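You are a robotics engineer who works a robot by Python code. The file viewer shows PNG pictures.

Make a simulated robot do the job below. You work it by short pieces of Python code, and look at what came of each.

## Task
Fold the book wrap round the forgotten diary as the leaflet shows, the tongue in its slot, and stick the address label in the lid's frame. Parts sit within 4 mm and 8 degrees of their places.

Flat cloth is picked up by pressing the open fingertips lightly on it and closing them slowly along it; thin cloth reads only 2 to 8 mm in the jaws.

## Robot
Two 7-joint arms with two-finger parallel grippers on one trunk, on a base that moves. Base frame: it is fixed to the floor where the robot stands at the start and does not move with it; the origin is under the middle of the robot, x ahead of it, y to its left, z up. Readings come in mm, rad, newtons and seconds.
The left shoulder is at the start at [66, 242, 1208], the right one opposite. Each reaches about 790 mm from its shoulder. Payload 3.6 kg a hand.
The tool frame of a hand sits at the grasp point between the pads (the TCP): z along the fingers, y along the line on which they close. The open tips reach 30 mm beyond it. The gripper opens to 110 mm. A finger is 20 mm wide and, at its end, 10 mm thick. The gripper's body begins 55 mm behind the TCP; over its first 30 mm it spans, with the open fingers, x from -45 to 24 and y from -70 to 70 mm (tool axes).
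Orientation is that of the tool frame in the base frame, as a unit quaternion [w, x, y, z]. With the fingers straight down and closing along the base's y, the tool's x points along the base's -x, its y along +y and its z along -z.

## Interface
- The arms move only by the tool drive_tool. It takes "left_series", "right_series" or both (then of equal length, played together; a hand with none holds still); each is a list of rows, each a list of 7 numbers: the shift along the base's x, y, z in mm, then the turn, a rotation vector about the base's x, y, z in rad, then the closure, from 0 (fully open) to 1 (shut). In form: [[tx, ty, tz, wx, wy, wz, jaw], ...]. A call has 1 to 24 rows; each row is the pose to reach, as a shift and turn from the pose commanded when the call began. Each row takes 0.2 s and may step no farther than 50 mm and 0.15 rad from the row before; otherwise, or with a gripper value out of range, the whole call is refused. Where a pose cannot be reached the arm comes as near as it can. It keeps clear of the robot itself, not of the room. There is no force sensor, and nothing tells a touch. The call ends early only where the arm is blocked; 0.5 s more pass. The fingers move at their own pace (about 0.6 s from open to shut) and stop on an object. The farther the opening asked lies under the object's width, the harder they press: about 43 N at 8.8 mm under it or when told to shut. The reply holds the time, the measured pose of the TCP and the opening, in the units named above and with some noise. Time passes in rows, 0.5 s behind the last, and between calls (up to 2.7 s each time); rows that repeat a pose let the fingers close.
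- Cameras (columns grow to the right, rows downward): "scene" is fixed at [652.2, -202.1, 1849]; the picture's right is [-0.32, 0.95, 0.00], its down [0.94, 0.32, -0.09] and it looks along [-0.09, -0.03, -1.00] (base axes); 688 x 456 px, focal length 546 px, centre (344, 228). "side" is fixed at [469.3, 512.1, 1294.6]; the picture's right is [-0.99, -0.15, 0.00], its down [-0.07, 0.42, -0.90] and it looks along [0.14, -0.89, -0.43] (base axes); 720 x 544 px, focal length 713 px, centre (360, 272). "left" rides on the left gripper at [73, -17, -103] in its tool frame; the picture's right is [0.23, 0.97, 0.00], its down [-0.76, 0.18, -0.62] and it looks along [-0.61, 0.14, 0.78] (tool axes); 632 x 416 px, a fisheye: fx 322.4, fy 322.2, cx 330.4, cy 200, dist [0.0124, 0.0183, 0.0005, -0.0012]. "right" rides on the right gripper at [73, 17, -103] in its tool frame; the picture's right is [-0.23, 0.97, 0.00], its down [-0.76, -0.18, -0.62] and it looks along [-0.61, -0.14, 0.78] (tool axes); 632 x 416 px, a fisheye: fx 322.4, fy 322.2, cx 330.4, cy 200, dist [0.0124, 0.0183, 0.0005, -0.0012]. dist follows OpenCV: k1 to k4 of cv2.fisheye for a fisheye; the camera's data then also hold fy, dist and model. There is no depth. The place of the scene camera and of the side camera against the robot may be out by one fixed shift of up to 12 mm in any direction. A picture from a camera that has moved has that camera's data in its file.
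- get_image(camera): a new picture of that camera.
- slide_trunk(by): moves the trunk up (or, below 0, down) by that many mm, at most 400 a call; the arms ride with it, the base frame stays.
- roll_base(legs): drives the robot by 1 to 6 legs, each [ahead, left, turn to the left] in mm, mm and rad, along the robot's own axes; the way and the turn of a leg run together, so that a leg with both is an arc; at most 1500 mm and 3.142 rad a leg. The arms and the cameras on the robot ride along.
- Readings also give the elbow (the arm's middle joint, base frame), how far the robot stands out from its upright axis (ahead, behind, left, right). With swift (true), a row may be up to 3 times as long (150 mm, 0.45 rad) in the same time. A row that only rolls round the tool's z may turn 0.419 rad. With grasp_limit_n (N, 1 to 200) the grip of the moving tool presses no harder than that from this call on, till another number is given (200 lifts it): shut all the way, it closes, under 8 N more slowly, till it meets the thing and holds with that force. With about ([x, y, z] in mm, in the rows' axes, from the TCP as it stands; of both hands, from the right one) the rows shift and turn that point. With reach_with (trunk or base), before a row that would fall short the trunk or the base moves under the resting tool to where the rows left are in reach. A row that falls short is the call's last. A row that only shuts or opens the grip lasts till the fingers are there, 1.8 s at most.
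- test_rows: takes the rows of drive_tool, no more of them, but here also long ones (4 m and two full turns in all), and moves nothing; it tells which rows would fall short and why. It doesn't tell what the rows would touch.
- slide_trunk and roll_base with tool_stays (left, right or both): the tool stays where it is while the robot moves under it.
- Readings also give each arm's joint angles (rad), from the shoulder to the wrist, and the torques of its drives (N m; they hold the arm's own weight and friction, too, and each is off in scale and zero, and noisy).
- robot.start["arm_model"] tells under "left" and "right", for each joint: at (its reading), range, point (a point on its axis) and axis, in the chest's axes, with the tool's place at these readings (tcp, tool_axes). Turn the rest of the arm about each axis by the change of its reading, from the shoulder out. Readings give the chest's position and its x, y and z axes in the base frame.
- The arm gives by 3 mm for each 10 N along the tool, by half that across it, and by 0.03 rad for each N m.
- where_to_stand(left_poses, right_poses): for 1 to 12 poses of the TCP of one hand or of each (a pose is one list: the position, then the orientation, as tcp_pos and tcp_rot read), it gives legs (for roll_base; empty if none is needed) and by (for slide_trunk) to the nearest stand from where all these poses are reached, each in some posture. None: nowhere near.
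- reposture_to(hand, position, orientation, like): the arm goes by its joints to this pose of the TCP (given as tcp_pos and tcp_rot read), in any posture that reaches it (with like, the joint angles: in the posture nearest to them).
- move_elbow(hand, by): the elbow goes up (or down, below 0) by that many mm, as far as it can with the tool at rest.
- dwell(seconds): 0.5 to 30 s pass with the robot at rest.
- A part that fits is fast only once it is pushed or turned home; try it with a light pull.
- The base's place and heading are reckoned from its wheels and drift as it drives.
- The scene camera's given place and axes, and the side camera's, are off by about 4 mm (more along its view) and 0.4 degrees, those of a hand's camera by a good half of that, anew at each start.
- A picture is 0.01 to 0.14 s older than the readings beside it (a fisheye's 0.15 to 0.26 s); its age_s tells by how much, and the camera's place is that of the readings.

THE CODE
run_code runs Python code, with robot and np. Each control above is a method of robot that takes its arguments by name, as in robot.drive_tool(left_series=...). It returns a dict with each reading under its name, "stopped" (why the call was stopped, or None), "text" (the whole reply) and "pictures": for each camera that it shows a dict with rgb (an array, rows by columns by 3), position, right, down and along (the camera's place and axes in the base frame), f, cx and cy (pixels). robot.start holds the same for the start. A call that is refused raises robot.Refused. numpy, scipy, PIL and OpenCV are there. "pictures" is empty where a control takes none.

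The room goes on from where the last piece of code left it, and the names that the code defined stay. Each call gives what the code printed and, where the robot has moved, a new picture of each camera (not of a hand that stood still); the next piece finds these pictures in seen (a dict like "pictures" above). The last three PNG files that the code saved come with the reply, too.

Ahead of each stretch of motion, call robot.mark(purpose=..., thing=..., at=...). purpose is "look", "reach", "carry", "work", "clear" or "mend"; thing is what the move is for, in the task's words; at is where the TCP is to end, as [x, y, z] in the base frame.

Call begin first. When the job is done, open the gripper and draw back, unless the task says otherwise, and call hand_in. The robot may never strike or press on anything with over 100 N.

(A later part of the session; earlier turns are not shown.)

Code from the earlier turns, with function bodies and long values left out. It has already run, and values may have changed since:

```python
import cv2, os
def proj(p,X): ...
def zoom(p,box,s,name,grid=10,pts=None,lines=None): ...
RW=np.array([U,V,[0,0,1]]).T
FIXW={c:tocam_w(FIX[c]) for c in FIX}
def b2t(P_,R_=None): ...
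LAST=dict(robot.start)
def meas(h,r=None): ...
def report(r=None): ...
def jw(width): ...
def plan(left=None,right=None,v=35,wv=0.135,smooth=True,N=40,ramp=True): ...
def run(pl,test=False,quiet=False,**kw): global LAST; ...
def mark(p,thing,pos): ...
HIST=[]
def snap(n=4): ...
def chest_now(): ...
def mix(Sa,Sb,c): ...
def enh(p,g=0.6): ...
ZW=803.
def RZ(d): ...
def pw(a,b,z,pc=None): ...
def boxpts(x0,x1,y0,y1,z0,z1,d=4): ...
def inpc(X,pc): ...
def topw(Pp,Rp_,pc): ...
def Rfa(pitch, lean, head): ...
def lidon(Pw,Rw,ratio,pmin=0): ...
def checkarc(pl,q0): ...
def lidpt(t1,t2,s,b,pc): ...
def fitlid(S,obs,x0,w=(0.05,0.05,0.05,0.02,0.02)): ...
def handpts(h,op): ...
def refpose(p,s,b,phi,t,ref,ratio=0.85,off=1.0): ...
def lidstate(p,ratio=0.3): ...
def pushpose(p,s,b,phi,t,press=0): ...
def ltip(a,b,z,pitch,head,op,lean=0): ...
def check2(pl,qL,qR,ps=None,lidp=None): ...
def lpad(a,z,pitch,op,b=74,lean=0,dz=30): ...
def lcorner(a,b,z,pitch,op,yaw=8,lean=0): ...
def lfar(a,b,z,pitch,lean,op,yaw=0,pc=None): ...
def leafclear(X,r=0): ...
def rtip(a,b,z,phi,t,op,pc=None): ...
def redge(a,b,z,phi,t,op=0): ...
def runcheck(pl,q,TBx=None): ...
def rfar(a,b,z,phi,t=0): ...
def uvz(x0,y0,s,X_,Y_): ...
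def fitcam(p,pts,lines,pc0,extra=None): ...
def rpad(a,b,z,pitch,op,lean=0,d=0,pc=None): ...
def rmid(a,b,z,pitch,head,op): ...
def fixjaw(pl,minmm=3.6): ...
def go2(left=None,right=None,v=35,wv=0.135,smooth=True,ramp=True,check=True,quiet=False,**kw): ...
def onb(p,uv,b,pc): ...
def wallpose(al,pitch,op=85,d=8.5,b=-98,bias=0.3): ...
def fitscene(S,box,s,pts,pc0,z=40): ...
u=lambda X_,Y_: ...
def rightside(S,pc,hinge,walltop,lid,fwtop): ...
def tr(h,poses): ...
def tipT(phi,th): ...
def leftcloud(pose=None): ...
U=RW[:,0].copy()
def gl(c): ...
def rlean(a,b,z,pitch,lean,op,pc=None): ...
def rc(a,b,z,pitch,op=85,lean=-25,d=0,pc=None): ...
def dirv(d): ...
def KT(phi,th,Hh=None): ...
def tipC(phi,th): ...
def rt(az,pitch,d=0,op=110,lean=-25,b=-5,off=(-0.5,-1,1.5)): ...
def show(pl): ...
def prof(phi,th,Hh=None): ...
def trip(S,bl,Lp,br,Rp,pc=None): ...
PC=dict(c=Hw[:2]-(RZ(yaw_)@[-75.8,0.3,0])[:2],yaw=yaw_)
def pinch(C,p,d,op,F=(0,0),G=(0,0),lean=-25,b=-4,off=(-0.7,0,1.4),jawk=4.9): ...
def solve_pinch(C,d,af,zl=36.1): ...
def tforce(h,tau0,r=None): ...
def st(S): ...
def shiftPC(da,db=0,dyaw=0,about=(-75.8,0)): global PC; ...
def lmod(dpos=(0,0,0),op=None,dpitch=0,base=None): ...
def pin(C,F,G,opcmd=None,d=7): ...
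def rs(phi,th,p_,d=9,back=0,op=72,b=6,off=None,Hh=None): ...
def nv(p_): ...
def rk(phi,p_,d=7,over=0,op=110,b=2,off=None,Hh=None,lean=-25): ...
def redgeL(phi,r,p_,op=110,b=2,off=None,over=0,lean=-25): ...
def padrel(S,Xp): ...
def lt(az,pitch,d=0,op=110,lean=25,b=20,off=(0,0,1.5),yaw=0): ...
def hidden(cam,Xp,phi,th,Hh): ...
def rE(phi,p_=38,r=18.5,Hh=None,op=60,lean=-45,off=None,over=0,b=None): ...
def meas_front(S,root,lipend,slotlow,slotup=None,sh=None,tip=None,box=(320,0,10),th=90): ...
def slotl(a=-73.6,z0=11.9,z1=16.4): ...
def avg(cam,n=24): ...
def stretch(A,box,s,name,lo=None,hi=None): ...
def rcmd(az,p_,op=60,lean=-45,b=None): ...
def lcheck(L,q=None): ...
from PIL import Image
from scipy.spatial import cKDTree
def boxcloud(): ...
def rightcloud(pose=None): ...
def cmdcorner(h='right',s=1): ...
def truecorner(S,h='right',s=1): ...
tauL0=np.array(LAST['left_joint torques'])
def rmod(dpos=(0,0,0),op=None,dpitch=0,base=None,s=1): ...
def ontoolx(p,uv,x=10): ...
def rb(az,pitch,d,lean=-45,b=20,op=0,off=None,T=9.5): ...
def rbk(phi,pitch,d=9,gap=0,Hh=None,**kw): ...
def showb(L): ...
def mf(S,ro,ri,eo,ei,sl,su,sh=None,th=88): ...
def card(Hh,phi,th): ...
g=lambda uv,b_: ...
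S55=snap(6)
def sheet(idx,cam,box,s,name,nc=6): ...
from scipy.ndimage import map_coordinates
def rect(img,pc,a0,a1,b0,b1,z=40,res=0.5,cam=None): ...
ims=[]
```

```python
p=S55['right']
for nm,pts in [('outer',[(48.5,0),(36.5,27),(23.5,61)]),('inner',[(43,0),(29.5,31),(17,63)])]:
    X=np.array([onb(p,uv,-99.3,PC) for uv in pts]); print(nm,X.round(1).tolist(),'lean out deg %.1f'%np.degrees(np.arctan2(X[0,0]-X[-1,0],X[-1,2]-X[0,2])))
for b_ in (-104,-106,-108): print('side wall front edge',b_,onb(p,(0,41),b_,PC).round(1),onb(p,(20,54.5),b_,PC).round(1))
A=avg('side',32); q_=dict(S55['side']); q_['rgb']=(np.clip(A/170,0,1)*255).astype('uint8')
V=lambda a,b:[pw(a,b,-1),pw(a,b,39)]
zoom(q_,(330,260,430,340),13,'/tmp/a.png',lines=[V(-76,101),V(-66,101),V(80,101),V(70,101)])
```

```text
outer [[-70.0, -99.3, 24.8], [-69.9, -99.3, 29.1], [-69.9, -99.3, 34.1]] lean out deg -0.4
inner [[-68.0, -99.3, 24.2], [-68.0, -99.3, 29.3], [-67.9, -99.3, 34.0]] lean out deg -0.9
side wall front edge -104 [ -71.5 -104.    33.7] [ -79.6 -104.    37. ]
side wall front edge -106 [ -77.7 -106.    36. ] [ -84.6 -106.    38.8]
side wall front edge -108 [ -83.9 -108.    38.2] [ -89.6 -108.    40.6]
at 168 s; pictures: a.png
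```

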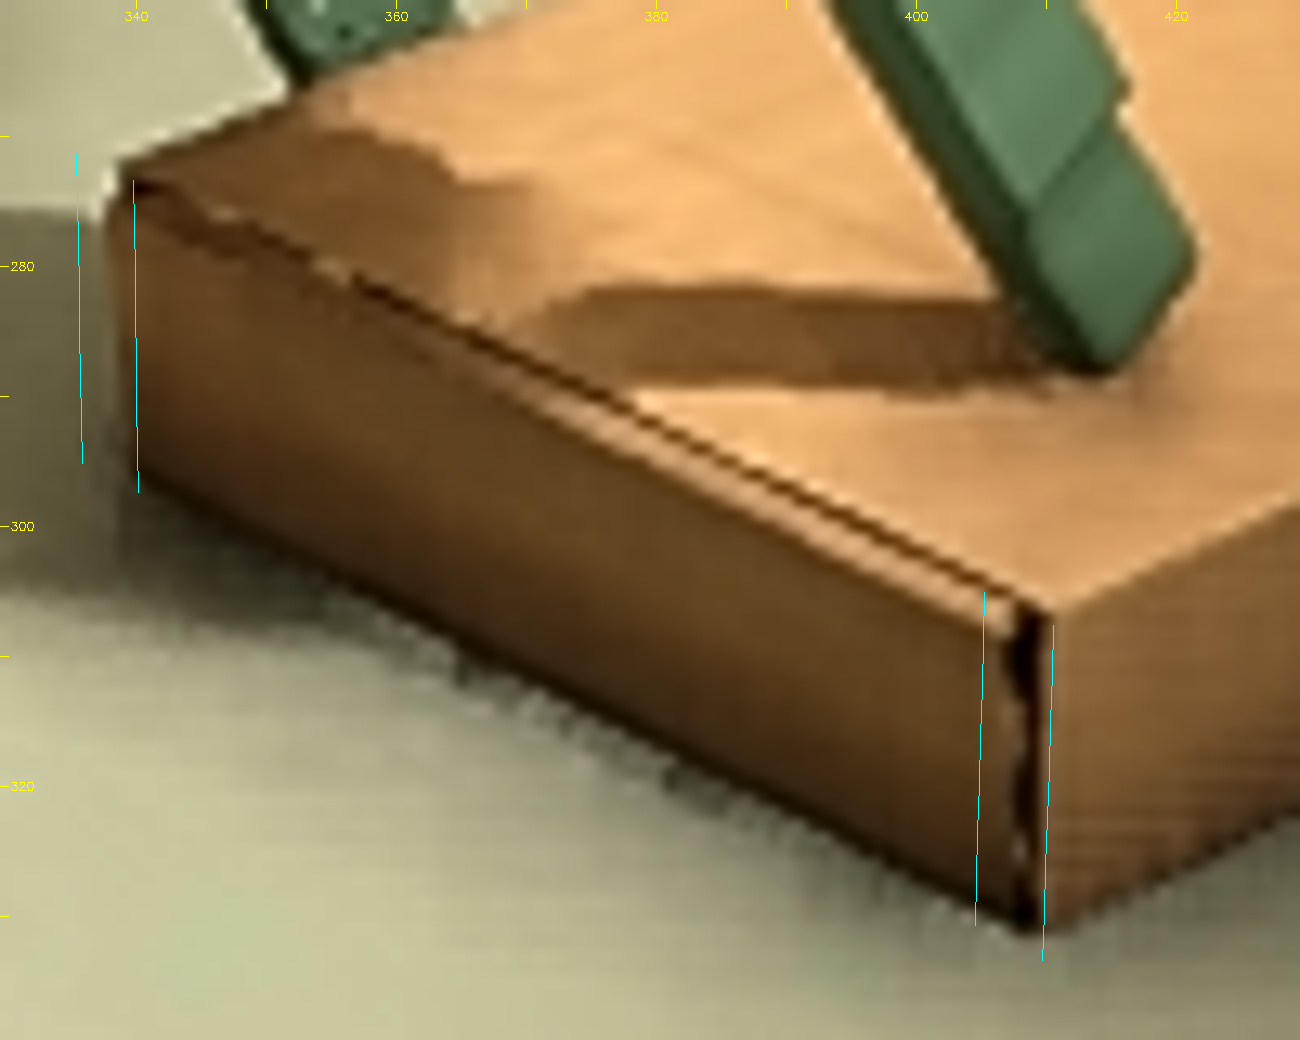

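```python
shiftPC(0,0,0.91,about=(-74.5,99.3)); print(PC)
pcx,dzx=fitcam(S55['right'],[((-74.5,-99.3,40.5),(22.5,74)),((-74.5,-99.3,38.7),(26.5,60.5)),((-75.0,-55,40.0),(204.5,151.5)),((-75.4,-42,17.3),(247.5,84.5))],[(((-73.6,-99.3,10),(-73.6,-99.3,38)),(48.5,0))],PC)
def rup(a,b,z,lean=-33,pitch=0,off=(0,0,-2),op=0):
    R_=Rfa(pitch,lean,270); return (*topw(np.array([a,b,z])-np.array(off)-R_@[-10,0,30],R_,PC),jw(op))
keys=[rup(-93,14,52,-42,12),rup(-58,-58,66,-36,5),rup(-20,-112,44,-33),rup(-15,-113,20,-33),rup(-15,-97.3,18.5,-33)]
pl=fixjaw(plan(right=keys,v=[22,40,35,18,7],wv=0.12))
TL=leftcloud((*b2t(*meas('left')),0)); ch=chest_now(); TB2=cKDTree(np.vstack([boxpts(-75.5,75.4,-101,101,0,38,1.5),boxpts(-72,72,-109,-100,25,35,1.5)]))
q=runcheck(pl,np.array(LAST['right_joint angles']),TB2); run(pl,test=True)
```

```text
{'c': array([-87.77,  -6.99]), 'yaw': -21.389999999999997}
da,db,dz,dyaw [-2.08 -0.48 -3.81  0.29] res [-0.4  0.3  0.2  0.   0.7  0.1 -0.6 -1.  -0.1  0.1]
Traceback (most recent call last):
  File "code15", line 6, in dense
    P0,R0=cur(h); Ps=[P0]; Rs=[R0]; Js=[CMD[h][2]]
          ~~~^^^
  File "code15", line 3, in cur
    def cur(h): return b2t(CMD[h][0],CMD[h][1])
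                       ~~~^^^^^^^^^^^^^^^^^^^^^
  File "code14", line 6, in b2t
    p=_Rz(REG['a'])@w(P_)+REG['t']
                    ~^^^^
  File "code6", line 7, in w
    def w(Xp): Xp=np.array(Xp,float); return np.array([(Xp-O0)@U,(Xp-O0)@V,Xp[2]])
                                                                 ~~~~~~~^~
ValueError: matmul: Input operand 1 does not have enough dimensions (has 0, gufunc core with signature (n?,k),(k,m?)->(n?,m?) requires 1)
at 168 s; pictures: none, as the robot has not moved
```

```python
print(RW,U); V=RW[:,1].copy(); print(V, U@V, np.cross(U,V)); report()
pl=fixjaw(plan(right=keys,v=[22,40,35,18,7],wv=0.12))
TL=leftcloud((*b2t(*meas('left')),0)); ch=chest_now(); TB2=cKDTree(np.vstack([boxpts(-75.5,75.4,-101,101,0,38,1.5),boxpts(-72,72,-109,-100,25,35,1.5)]))
keys=[rup(-93,14,52,-42,12),rup(-58,-58,66,-36,5),rup(-20,-112,44,-33),rup(-15,-113,20,-33),rup(-15,-97.3,18.5,-33)]
pl=fixjaw(plan(right=keys,v=[22,40,35,18,7],wv=0.12))
q=runcheck(pl,np.array(LAST['right_joint angles']),TB2); run(pl,test=True)
```

```text
[[ 0.96  0.28  0.  ]
 [-0.28  0.96  0.  ]
 [ 0.    0.    1.  ]] [ 0.96 -0.28  0.  ]
[0.28 0.96 0.  ] -1.2159176171671915e-17 [-0.  0.  1.]
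t 167.9 stopped None base [139.1, -78.0, -0.65] chest [176.9, -103.9, 1210.0] out [648.0, 305.0, 312.0, 497.0]
left tcp [-40.99  45.16 863.4 ] meas-cmd [ 1.09  3.83 11.61] rot(mrad) [ -8.65 -11.39   5.18] w 110.2 elbow [-156.  355. 1089.]
    q [1.29, 0.082, -1.36, 0.761, -1.859, 1.408, -1.44] tau [7.89, -3.72, 0.24, 2.1, -0.37, 0.34, -0.3]
right tcp [-173.61   34.03  839.4 ] meas-cmd [-2.31 -0.86 -1.8 ] rot(mrad) [1.95 5.63 4.61] w 0.1 elbow [-469. -245. 1071.]
    q [1.101, 0.747, -1.581, 1.78, 1.447, -0.543, -0.593] tau [16.37, 1.97, 9.13, 2.29, 0.11, 0.56, 0.01]
op 0 [-91.  26.  27.] f-box 4.7 b-box 34 table 18 41 L 44 0.0 [ 1.12  0.77 -1.58  1.82  1.44 -0.58 -0.54] [-472. -248. 1075.] [-258.  -76.  982.]
op 0 [-93.  13.  42.] f-box 6.9 b-box 53 table 35 63 L 49 0.0 [ 1.18  0.81 -1.59  1.86  1.53 -0.66 -0.52] [-476. -256. 1090.] [-258.  -86. 1003.]
op 0 [-84. -13.  55.] f-box 11.2 b-box 67 table 48 84 L 60 0.0 [ 1.24  0.84 -1.58  1.84  1.71 -0.77 -0.57] [-479. -264. 1106.] [-248. -110. 1024.]
op 0 [-67. -47.  61.] f-box 15.9 b-box 77 table 55 99 L 86 0.0 [ 1.27  0.87 -1.56  1.77  1.89 -0.89 -0.66] [-483. -270. 1117.] [-235. -144. 1037.]
op 0 [-50. -79.  61.] f-box 16.1 b-box 88 table 55 107 L 115 0.0 [ 1.29  0.88 -1.54  1.66  2.04 -1.01 -0.74] [-483. -271. 1122.] [-221. -177. 1042.]
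op 0 [ -31. -106.   52.] f-box 12.0 b-box 96 table 47 107 L 141 0.0 [ 1.29  0.86 -1.52  1.52  2.15 -1.1  -0.83] [-477. -268. 1120.] [-207. -207. 1037.]
op 0 [ -18. -121.   35.] f-box 6.4 b-box 91 table 31 94 L 155 0.0 [ 1.28  0.81 -1.52  1.38  2.21 -1.17 -0.89] [-465. -261. 1113.] [-193. -224. 1022.]
op 0 [ -16. -122.   18.] f-box 4.5 b-box 78 table 14 77 L 158 0.0 [ 1.25  0.78 -1.51  1.32  2.21 -1.15 -0.93] [-461. -255. 1104.] [-190. -226. 1005.]
op 0 [ -14. -116.   15.] f-box 0.9 b-box 72 table 11 75 L 152 0.0 [ 1.25  0.76 -1.51  1.31  2.2  -1.15 -0.93] [-457. -252. 1103.] [-187. -221. 1003.]
op 0 [ -15. -109.   15.] f-box 0.5 b-box 68 table 11 74 L 146 0.0 [ 1.25  0.75 -1.52  1.32  2.19 -1.14 -0.91] [-454. -251. 1102.] [-185. -215. 1003.]
op 0 [ -15. -106.   15.] f-box 0.2 b-box 66 table 11 74 L 142 0.0 [ 1.25  0.75 -1.52  1.32  2.19 -1.13 -0.91] [-453. -250. 1102.] [-184. -211. 1003.]
test 11 rows: every row is in reach
at 168 s; pictures: scene, side
```

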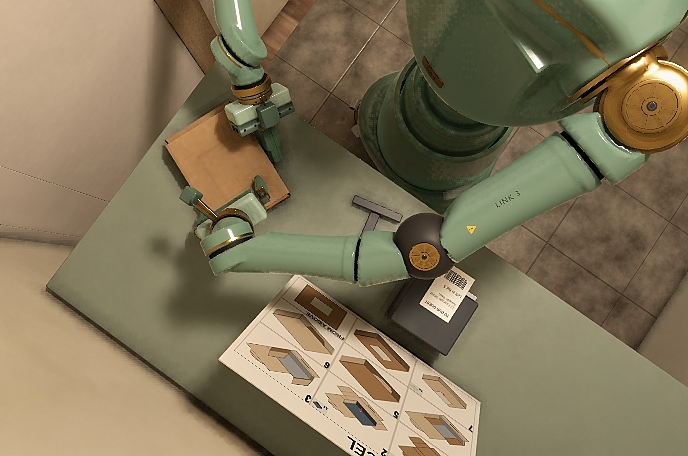

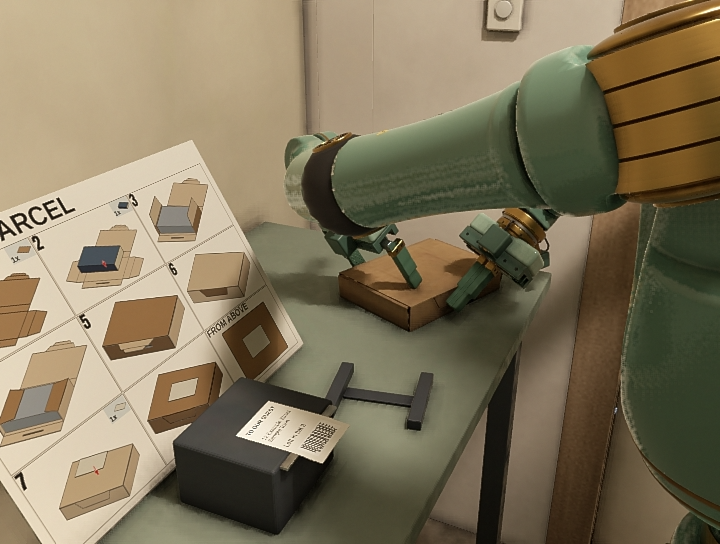

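```python
keys=[rup(-97,14,52,-42,12),rup(-58,-58,66,-36,5),rup(-20,-114,46,-33),rup(-15,-114.5,21,-33),rup(-15,-97.3,18.5,-33)]
mark('work','book wrap: right side wall',keys[-1][0])
go2(right=keys,v=[22,40,35,18,7],wv=0.12)
S56=snap(6); st(S56); print(tforce('left',tauL0).round(1))
P_,R_=S56['right']['hp']; print('upper edge',inpc(P_+R_@[-10,0,30],PC).round(1))
zoom(enh(S56['right']),(0,0,632,416),2,'/tmp/a.png')
As=avg('scene',16); stretch(As,(150,80,310,220),7,'/tmp/b.png')
```

```text
test 11 rows: every row is in reach
NOTE ["right joints allow a turn about the tool's z of: [4.363, -2.269]"]
t 170.5 stopped None base [139.0, -78.0, -0.65] chest [175.6, -105.1, 1209.8] out [648.0, 305.0, 312.0, 501.0]
left tcp [-41.18  45.11 863.4 ] meas-cmd [ 0.89  3.78 11.61] rot(mrad) [ -5.92 -11.49   4.77] w 110.2 elbow [-155.  354. 1090.]
    q [1.292, 0.086, -1.361, 0.766, -1.859, 1.41, -1.436] tau [8.46, -4.67, 0.97, 2.99, -0.23, 0.01, -0.27]
right tcp [-149.59 -119.17  842.9 ] meas-cmd [-3.34 -4.03 -0.31] rot(mrad) [-3.12  4.76 -8.38] w 0.1 elbow [-453. -254. 1104.]
    q [1.274, 0.759, -1.559, 1.332, 2.197, -1.115, -0.908] tau [21.55, -2.33, 10.69, 3.55, 2.35, 1.31, 0.05]
R near [ -17.2 -119.5    9.4] far [ -17.1 -119.5    9.4] pitch -0.2 op 0.1
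L far [75.9 57.7 23.7] near [-33.5  59.   36.7]
[ 2.   6.  16.6]
upper edge [[ -16.9 -102.7   20.2]]
at 171 s; pictures: scene, right, side, a.png, b.png
```

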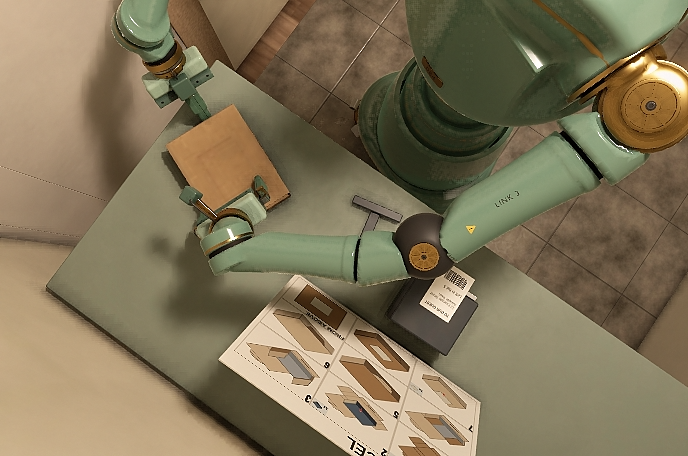

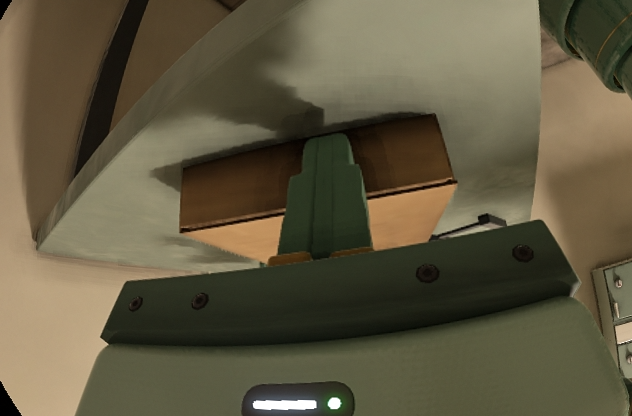

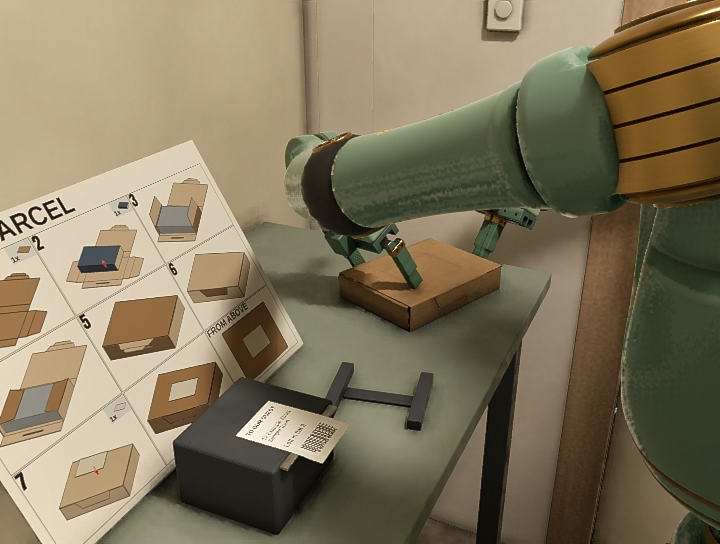

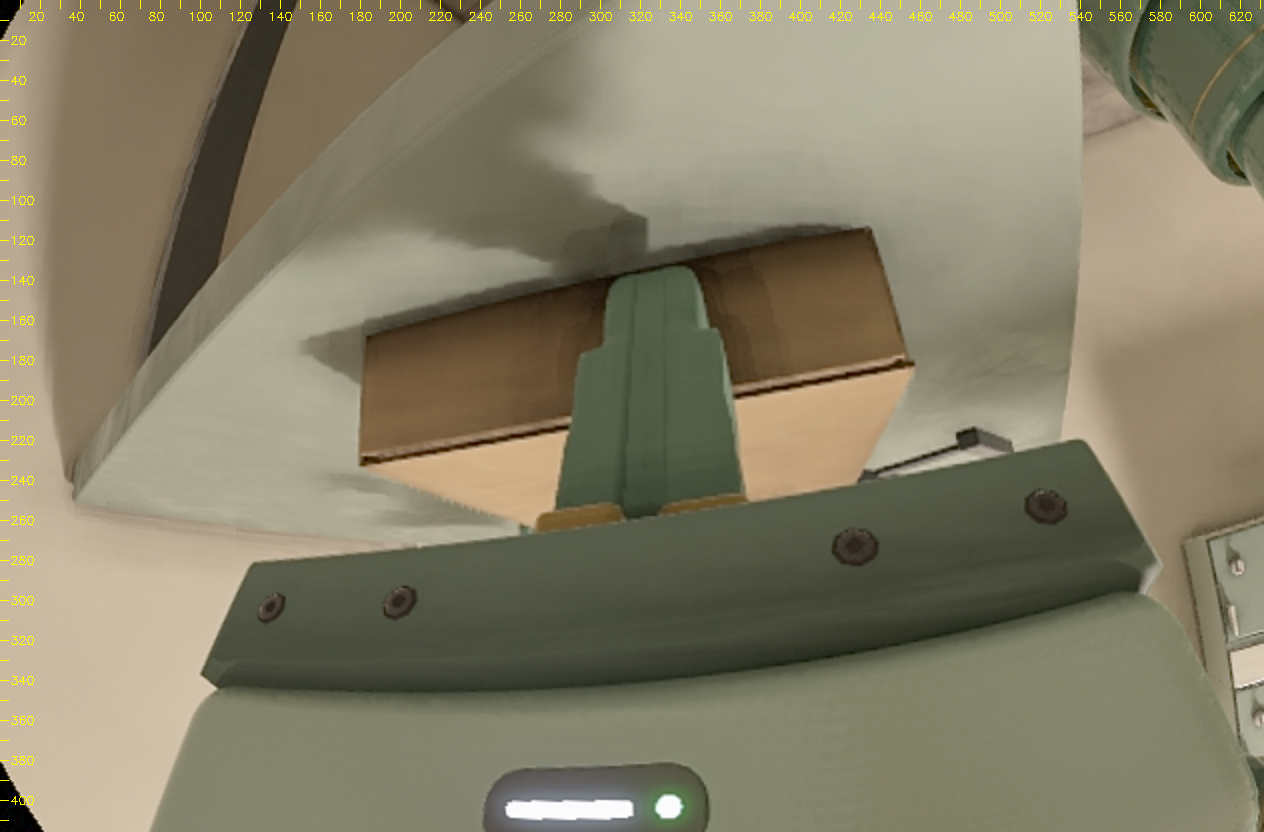

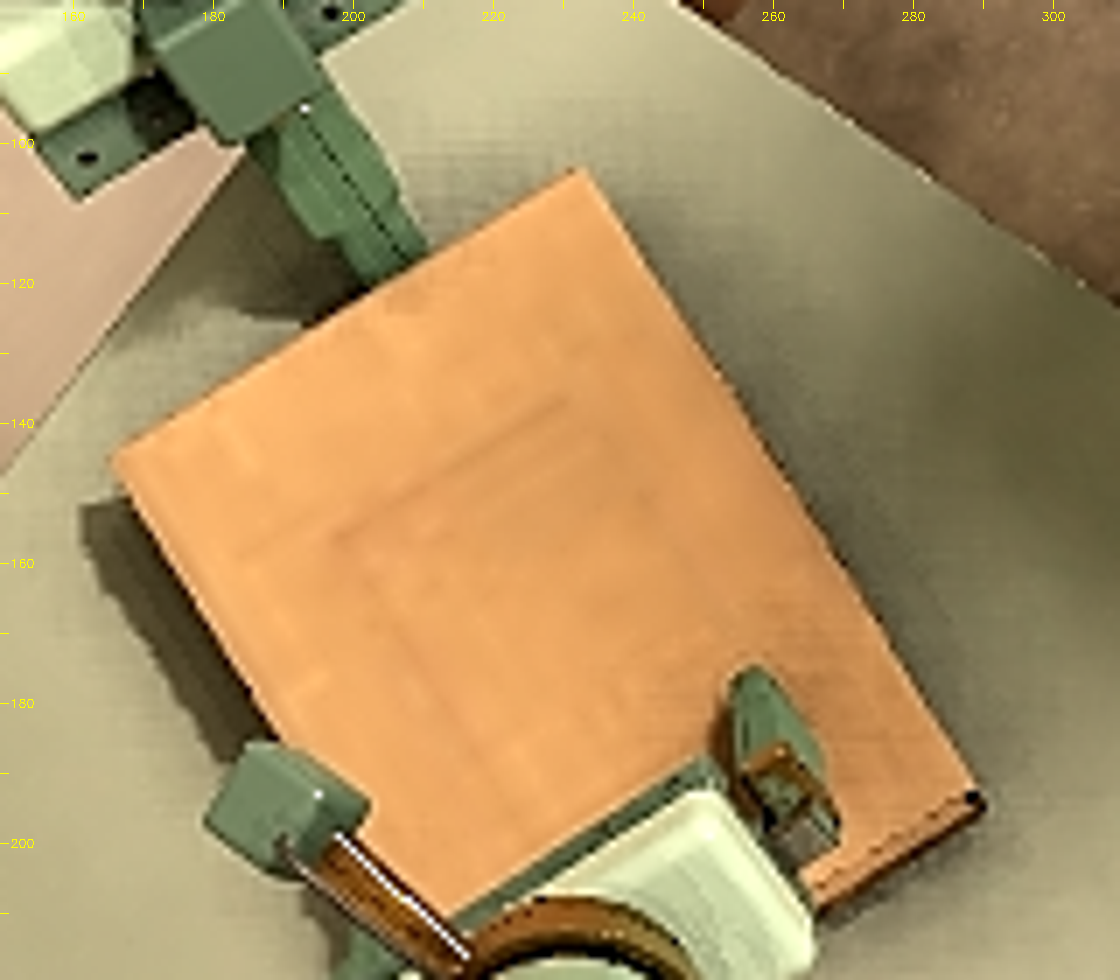

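```python
A56=avg('right',32)
stretch(A56,(410,105,470,195),12,'/tmp/a.png',lo=0,hi=150)
stretch(A56,(165,155,225,245),12,'/tmp/b.png',lo=0,hi=150)
def freetau(h,q): pass
print(LAST['right_joint torques'],LAST['right_joint angles'])
```

```text
[21.55, -2.33, 10.69, 3.55, 2.35, 1.31, 0.05] [1.274, 0.759, -1.559, 1.332, 2.197, -1.115, -0.908]
at 171 s; pictures: a.png, b.png
```

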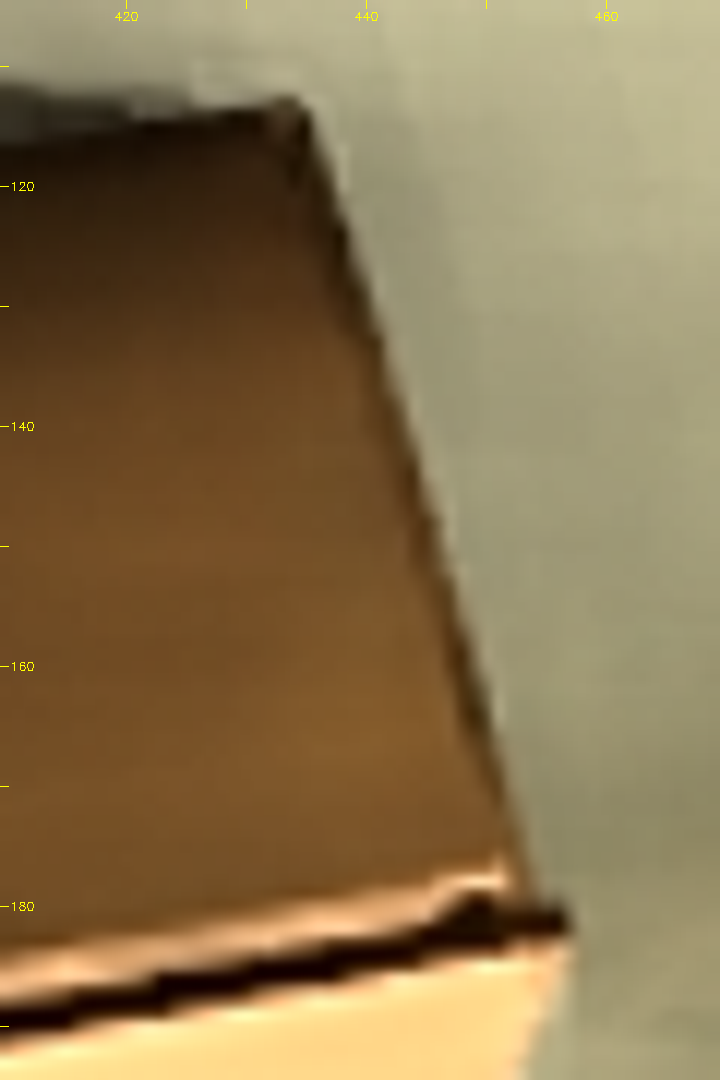

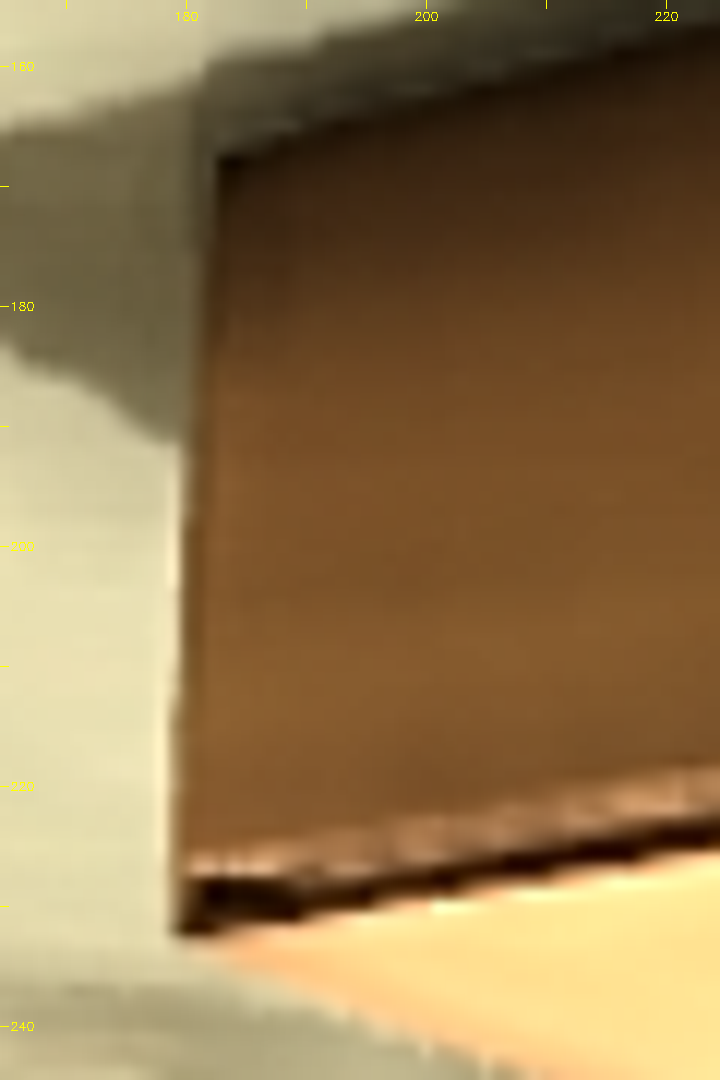

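```python
tauR1=np.array(LAST['right_joint torques'])
r2=rmod((0,4.5,0.3)); go2(right=[r2],v=2.5,wv=0.04,ramp=False)
S57=snap(6); st(S57); print('L',tforce('left',tauL0).round(1),'dR',tforce('right',tauR1).round(1))
P_,R_=S57['right']['hp']; print('upper edge',inpc(P_+R_@[-10,0,30],PC).round(1))
A57=avg('right',24)
stretch(A57,(390,100,480,200),11,'/tmp/a.png',lo=0,hi=150)
stretch(A57,(160,150,250,250),11,'/tmp/b.png',lo=0,hi=150)
zoom(mix(S56,S57,'scene'),(150,80,320,230),6,'/tmp/c.png')
```

```text
test 2 rows: every row is in reach
NOTE ["right joints allow a turn about the tool's z of: [4.363, -2.269]"]
t 171.3 stopped None base [139.0, -78.0, -0.65] chest [175.4, -105.2, 1209.8] out [648.0, 305.0, 312.0, 500.0]
left tcp [-41.21  45.2  863.4 ] meas-cmd [ 0.87  3.87 11.61] rot(mrad) [ -6.39 -11.74   3.04] w 110.2 elbow [-152.  355. 1092.]
    q [1.292, 0.084, -1.361, 0.764, -1.859, 1.412, -1.438] tau [8.13, -4.57, 1.39, 2.78, -0.19, 0.03, -0.23]
right tcp [-147.99 -117.86  843.1 ] meas-cmd [-3.39 -6.91 -0.41] rot(mrad) [-5.84  4.87 -8.65] w 0.1 elbow [-456. -250. 1106.]
    q [1.276, 0.754, -1.56, 1.33, 2.192, -1.114, -0.899] tau [21.06, -5.0, 11.48, 4.03, 2.78, 1.65, 0.05]
R near [ -15.3 -115.4    9.5] far [ -15.2 -115.4    9.5] pitch -0.1 op 0.1
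L far [75.8 57.8 23.7] near [-33.6  59.2  36.7]
L [ 1.8  6.1 16.9] dR [-3.  -4.9  2.8]
upper edge [[-15.1 -98.5  20.3]]
at 172 s; pictures: scene, right, side, a.png, b.png, c.png
```

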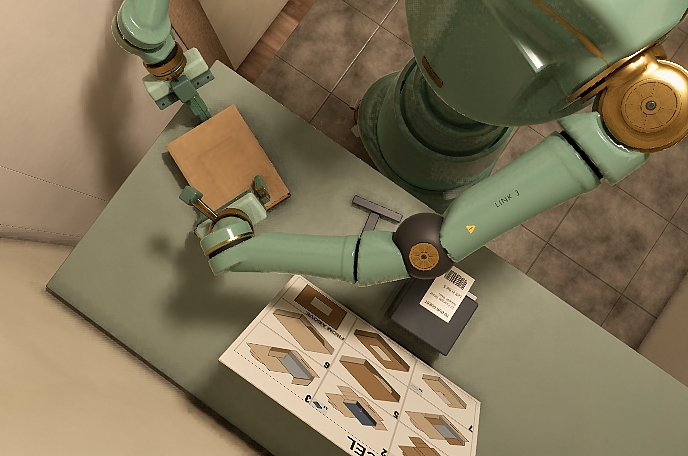

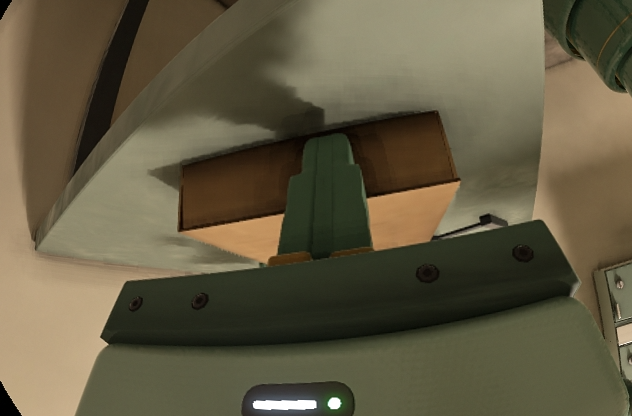

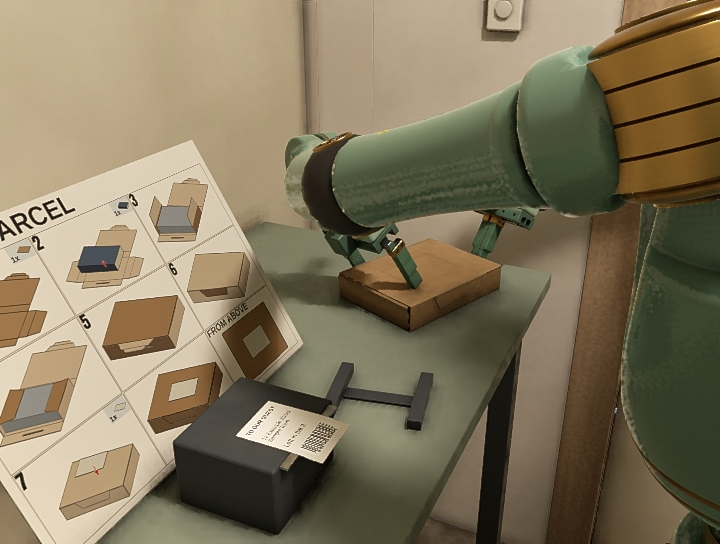

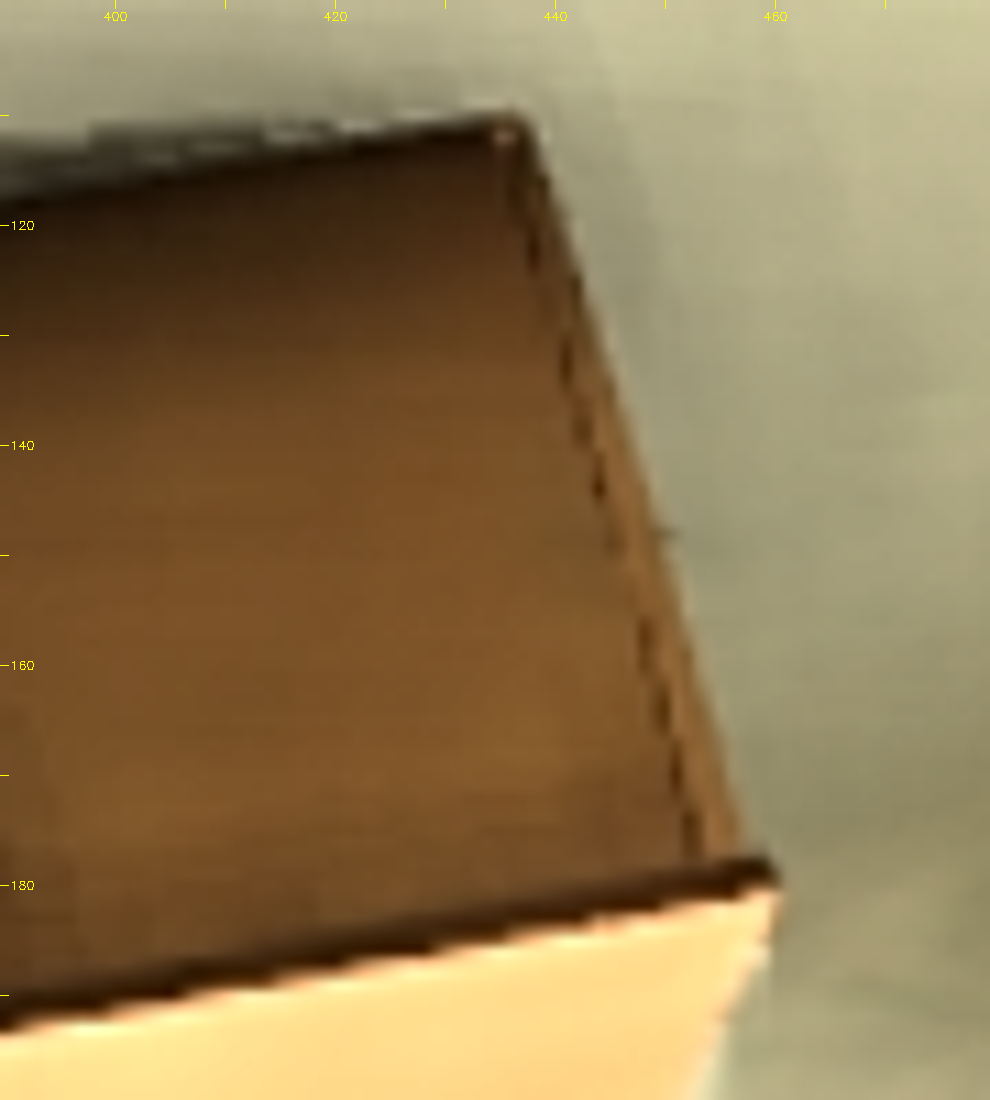

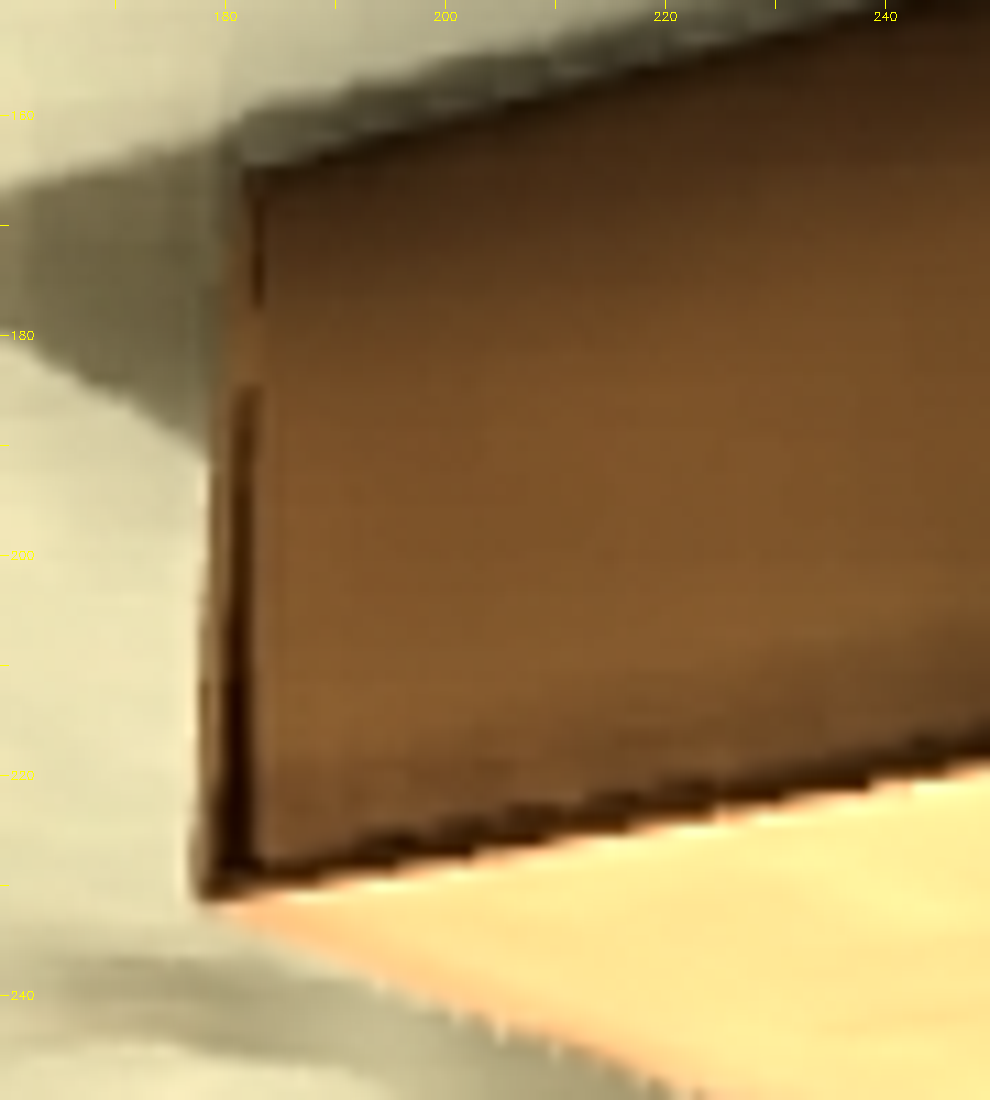

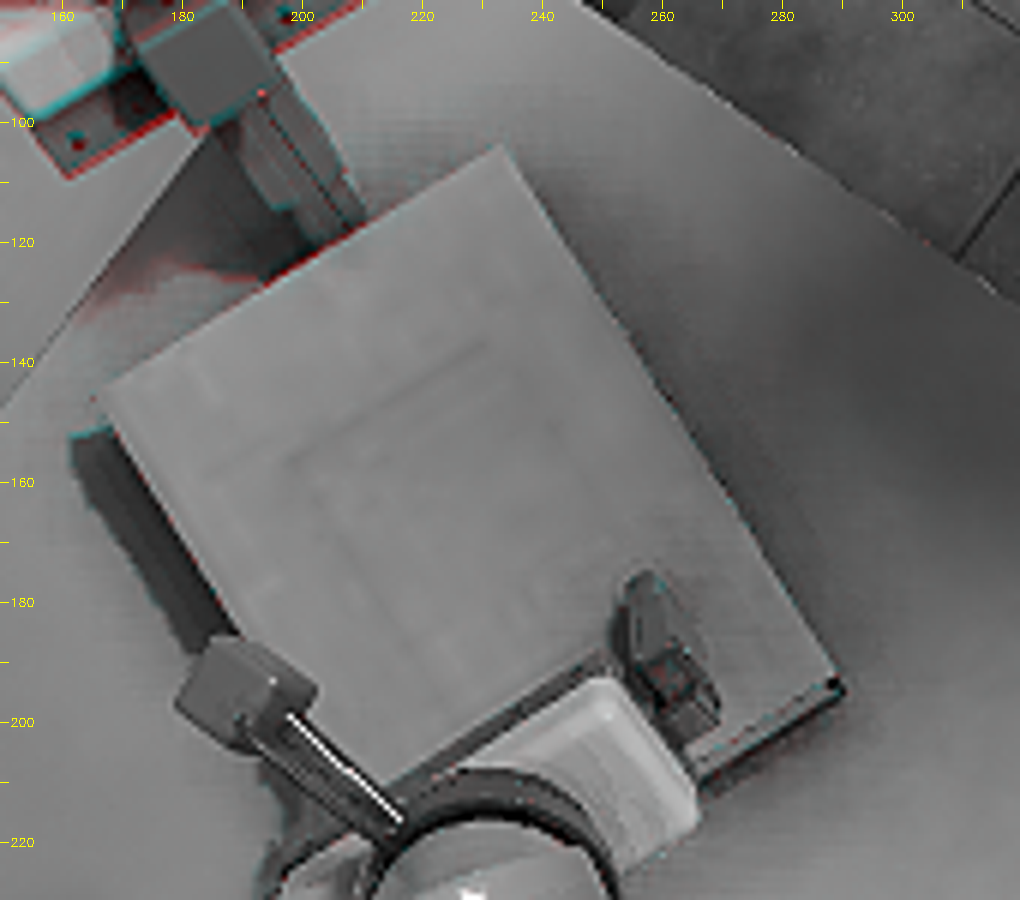

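```python
r2=rmod((0,7.0,0.6)); go2(right=[r2],v=3,wv=0.04,ramp=False)
S58=snap(6); st(S58); print('L',tforce('left',tauL0).round(1),'dR',tforce('right',tauR1).round(1))
P_,R_=S58['right']['hp']; print('upper edge',inpc(P_+R_@[-10,0,30],PC).round(1))
A58=avg('right',24)
stretch(A58,(390,95,480,195),11,'/tmp/a.png',lo=0,hi=150)
stretch(A58,(155,150,245,250),11,'/tmp/b.png',lo=0,hi=150)
zoom(mix(S56,S58,'scene'),(150,80,320,230),6,'/tmp/c.png')
```

```text
test 3 rows: every row is in reach
NOTE ["right joints allow a turn about the tool's z of: [4.363, -2.269]"]
t 172.9 stopped None base [139.0, -78.0, -0.65] chest [174.7, -105.0, 1210.5] out [648.0, 305.0, 312.0, 497.0]
left tcp [-42.06  45.26 864.7 ] meas-cmd [ 0.01  3.93 12.91] rot(mrad) [ -2.01 -10.98   1.25] w 110.2 elbow [-152.  355. 1092.]
    q [1.293, 0.086, -1.363, 0.764, -1.861, 1.415, -1.44] tau [8.95, -5.46, 1.36, 3.32, 0.2, -0.19, -0.23]
right tcp [-146.63 -112.97  844.2 ] meas-cmd [-4.58 -8.54  0.09] rot(mrad) [-10.98   7.95  -2.73] w 0.1 elbow [-448. -253. 1106.]
    q [1.279, 0.744, -1.564, 1.335, 2.182, -1.114, -0.883] tau [20.08, -6.87, 11.3, 4.95, 3.62, 2.03, 0.03]
R near [ -16.  -112.    10.2] far [ -15.9 -112.    10.2] pitch -0.2 op 0.1
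L far [74.8 58.7 24.3] near [-34.6  60.4  37.4]
L [ 1.3  7.5 16. ] dR [-2.5 -8.4  4.3]
upper edge [[-15.9 -95.1  20.9]]
at 173 s; pictures: scene, side, a.png, b.png, c.png
```

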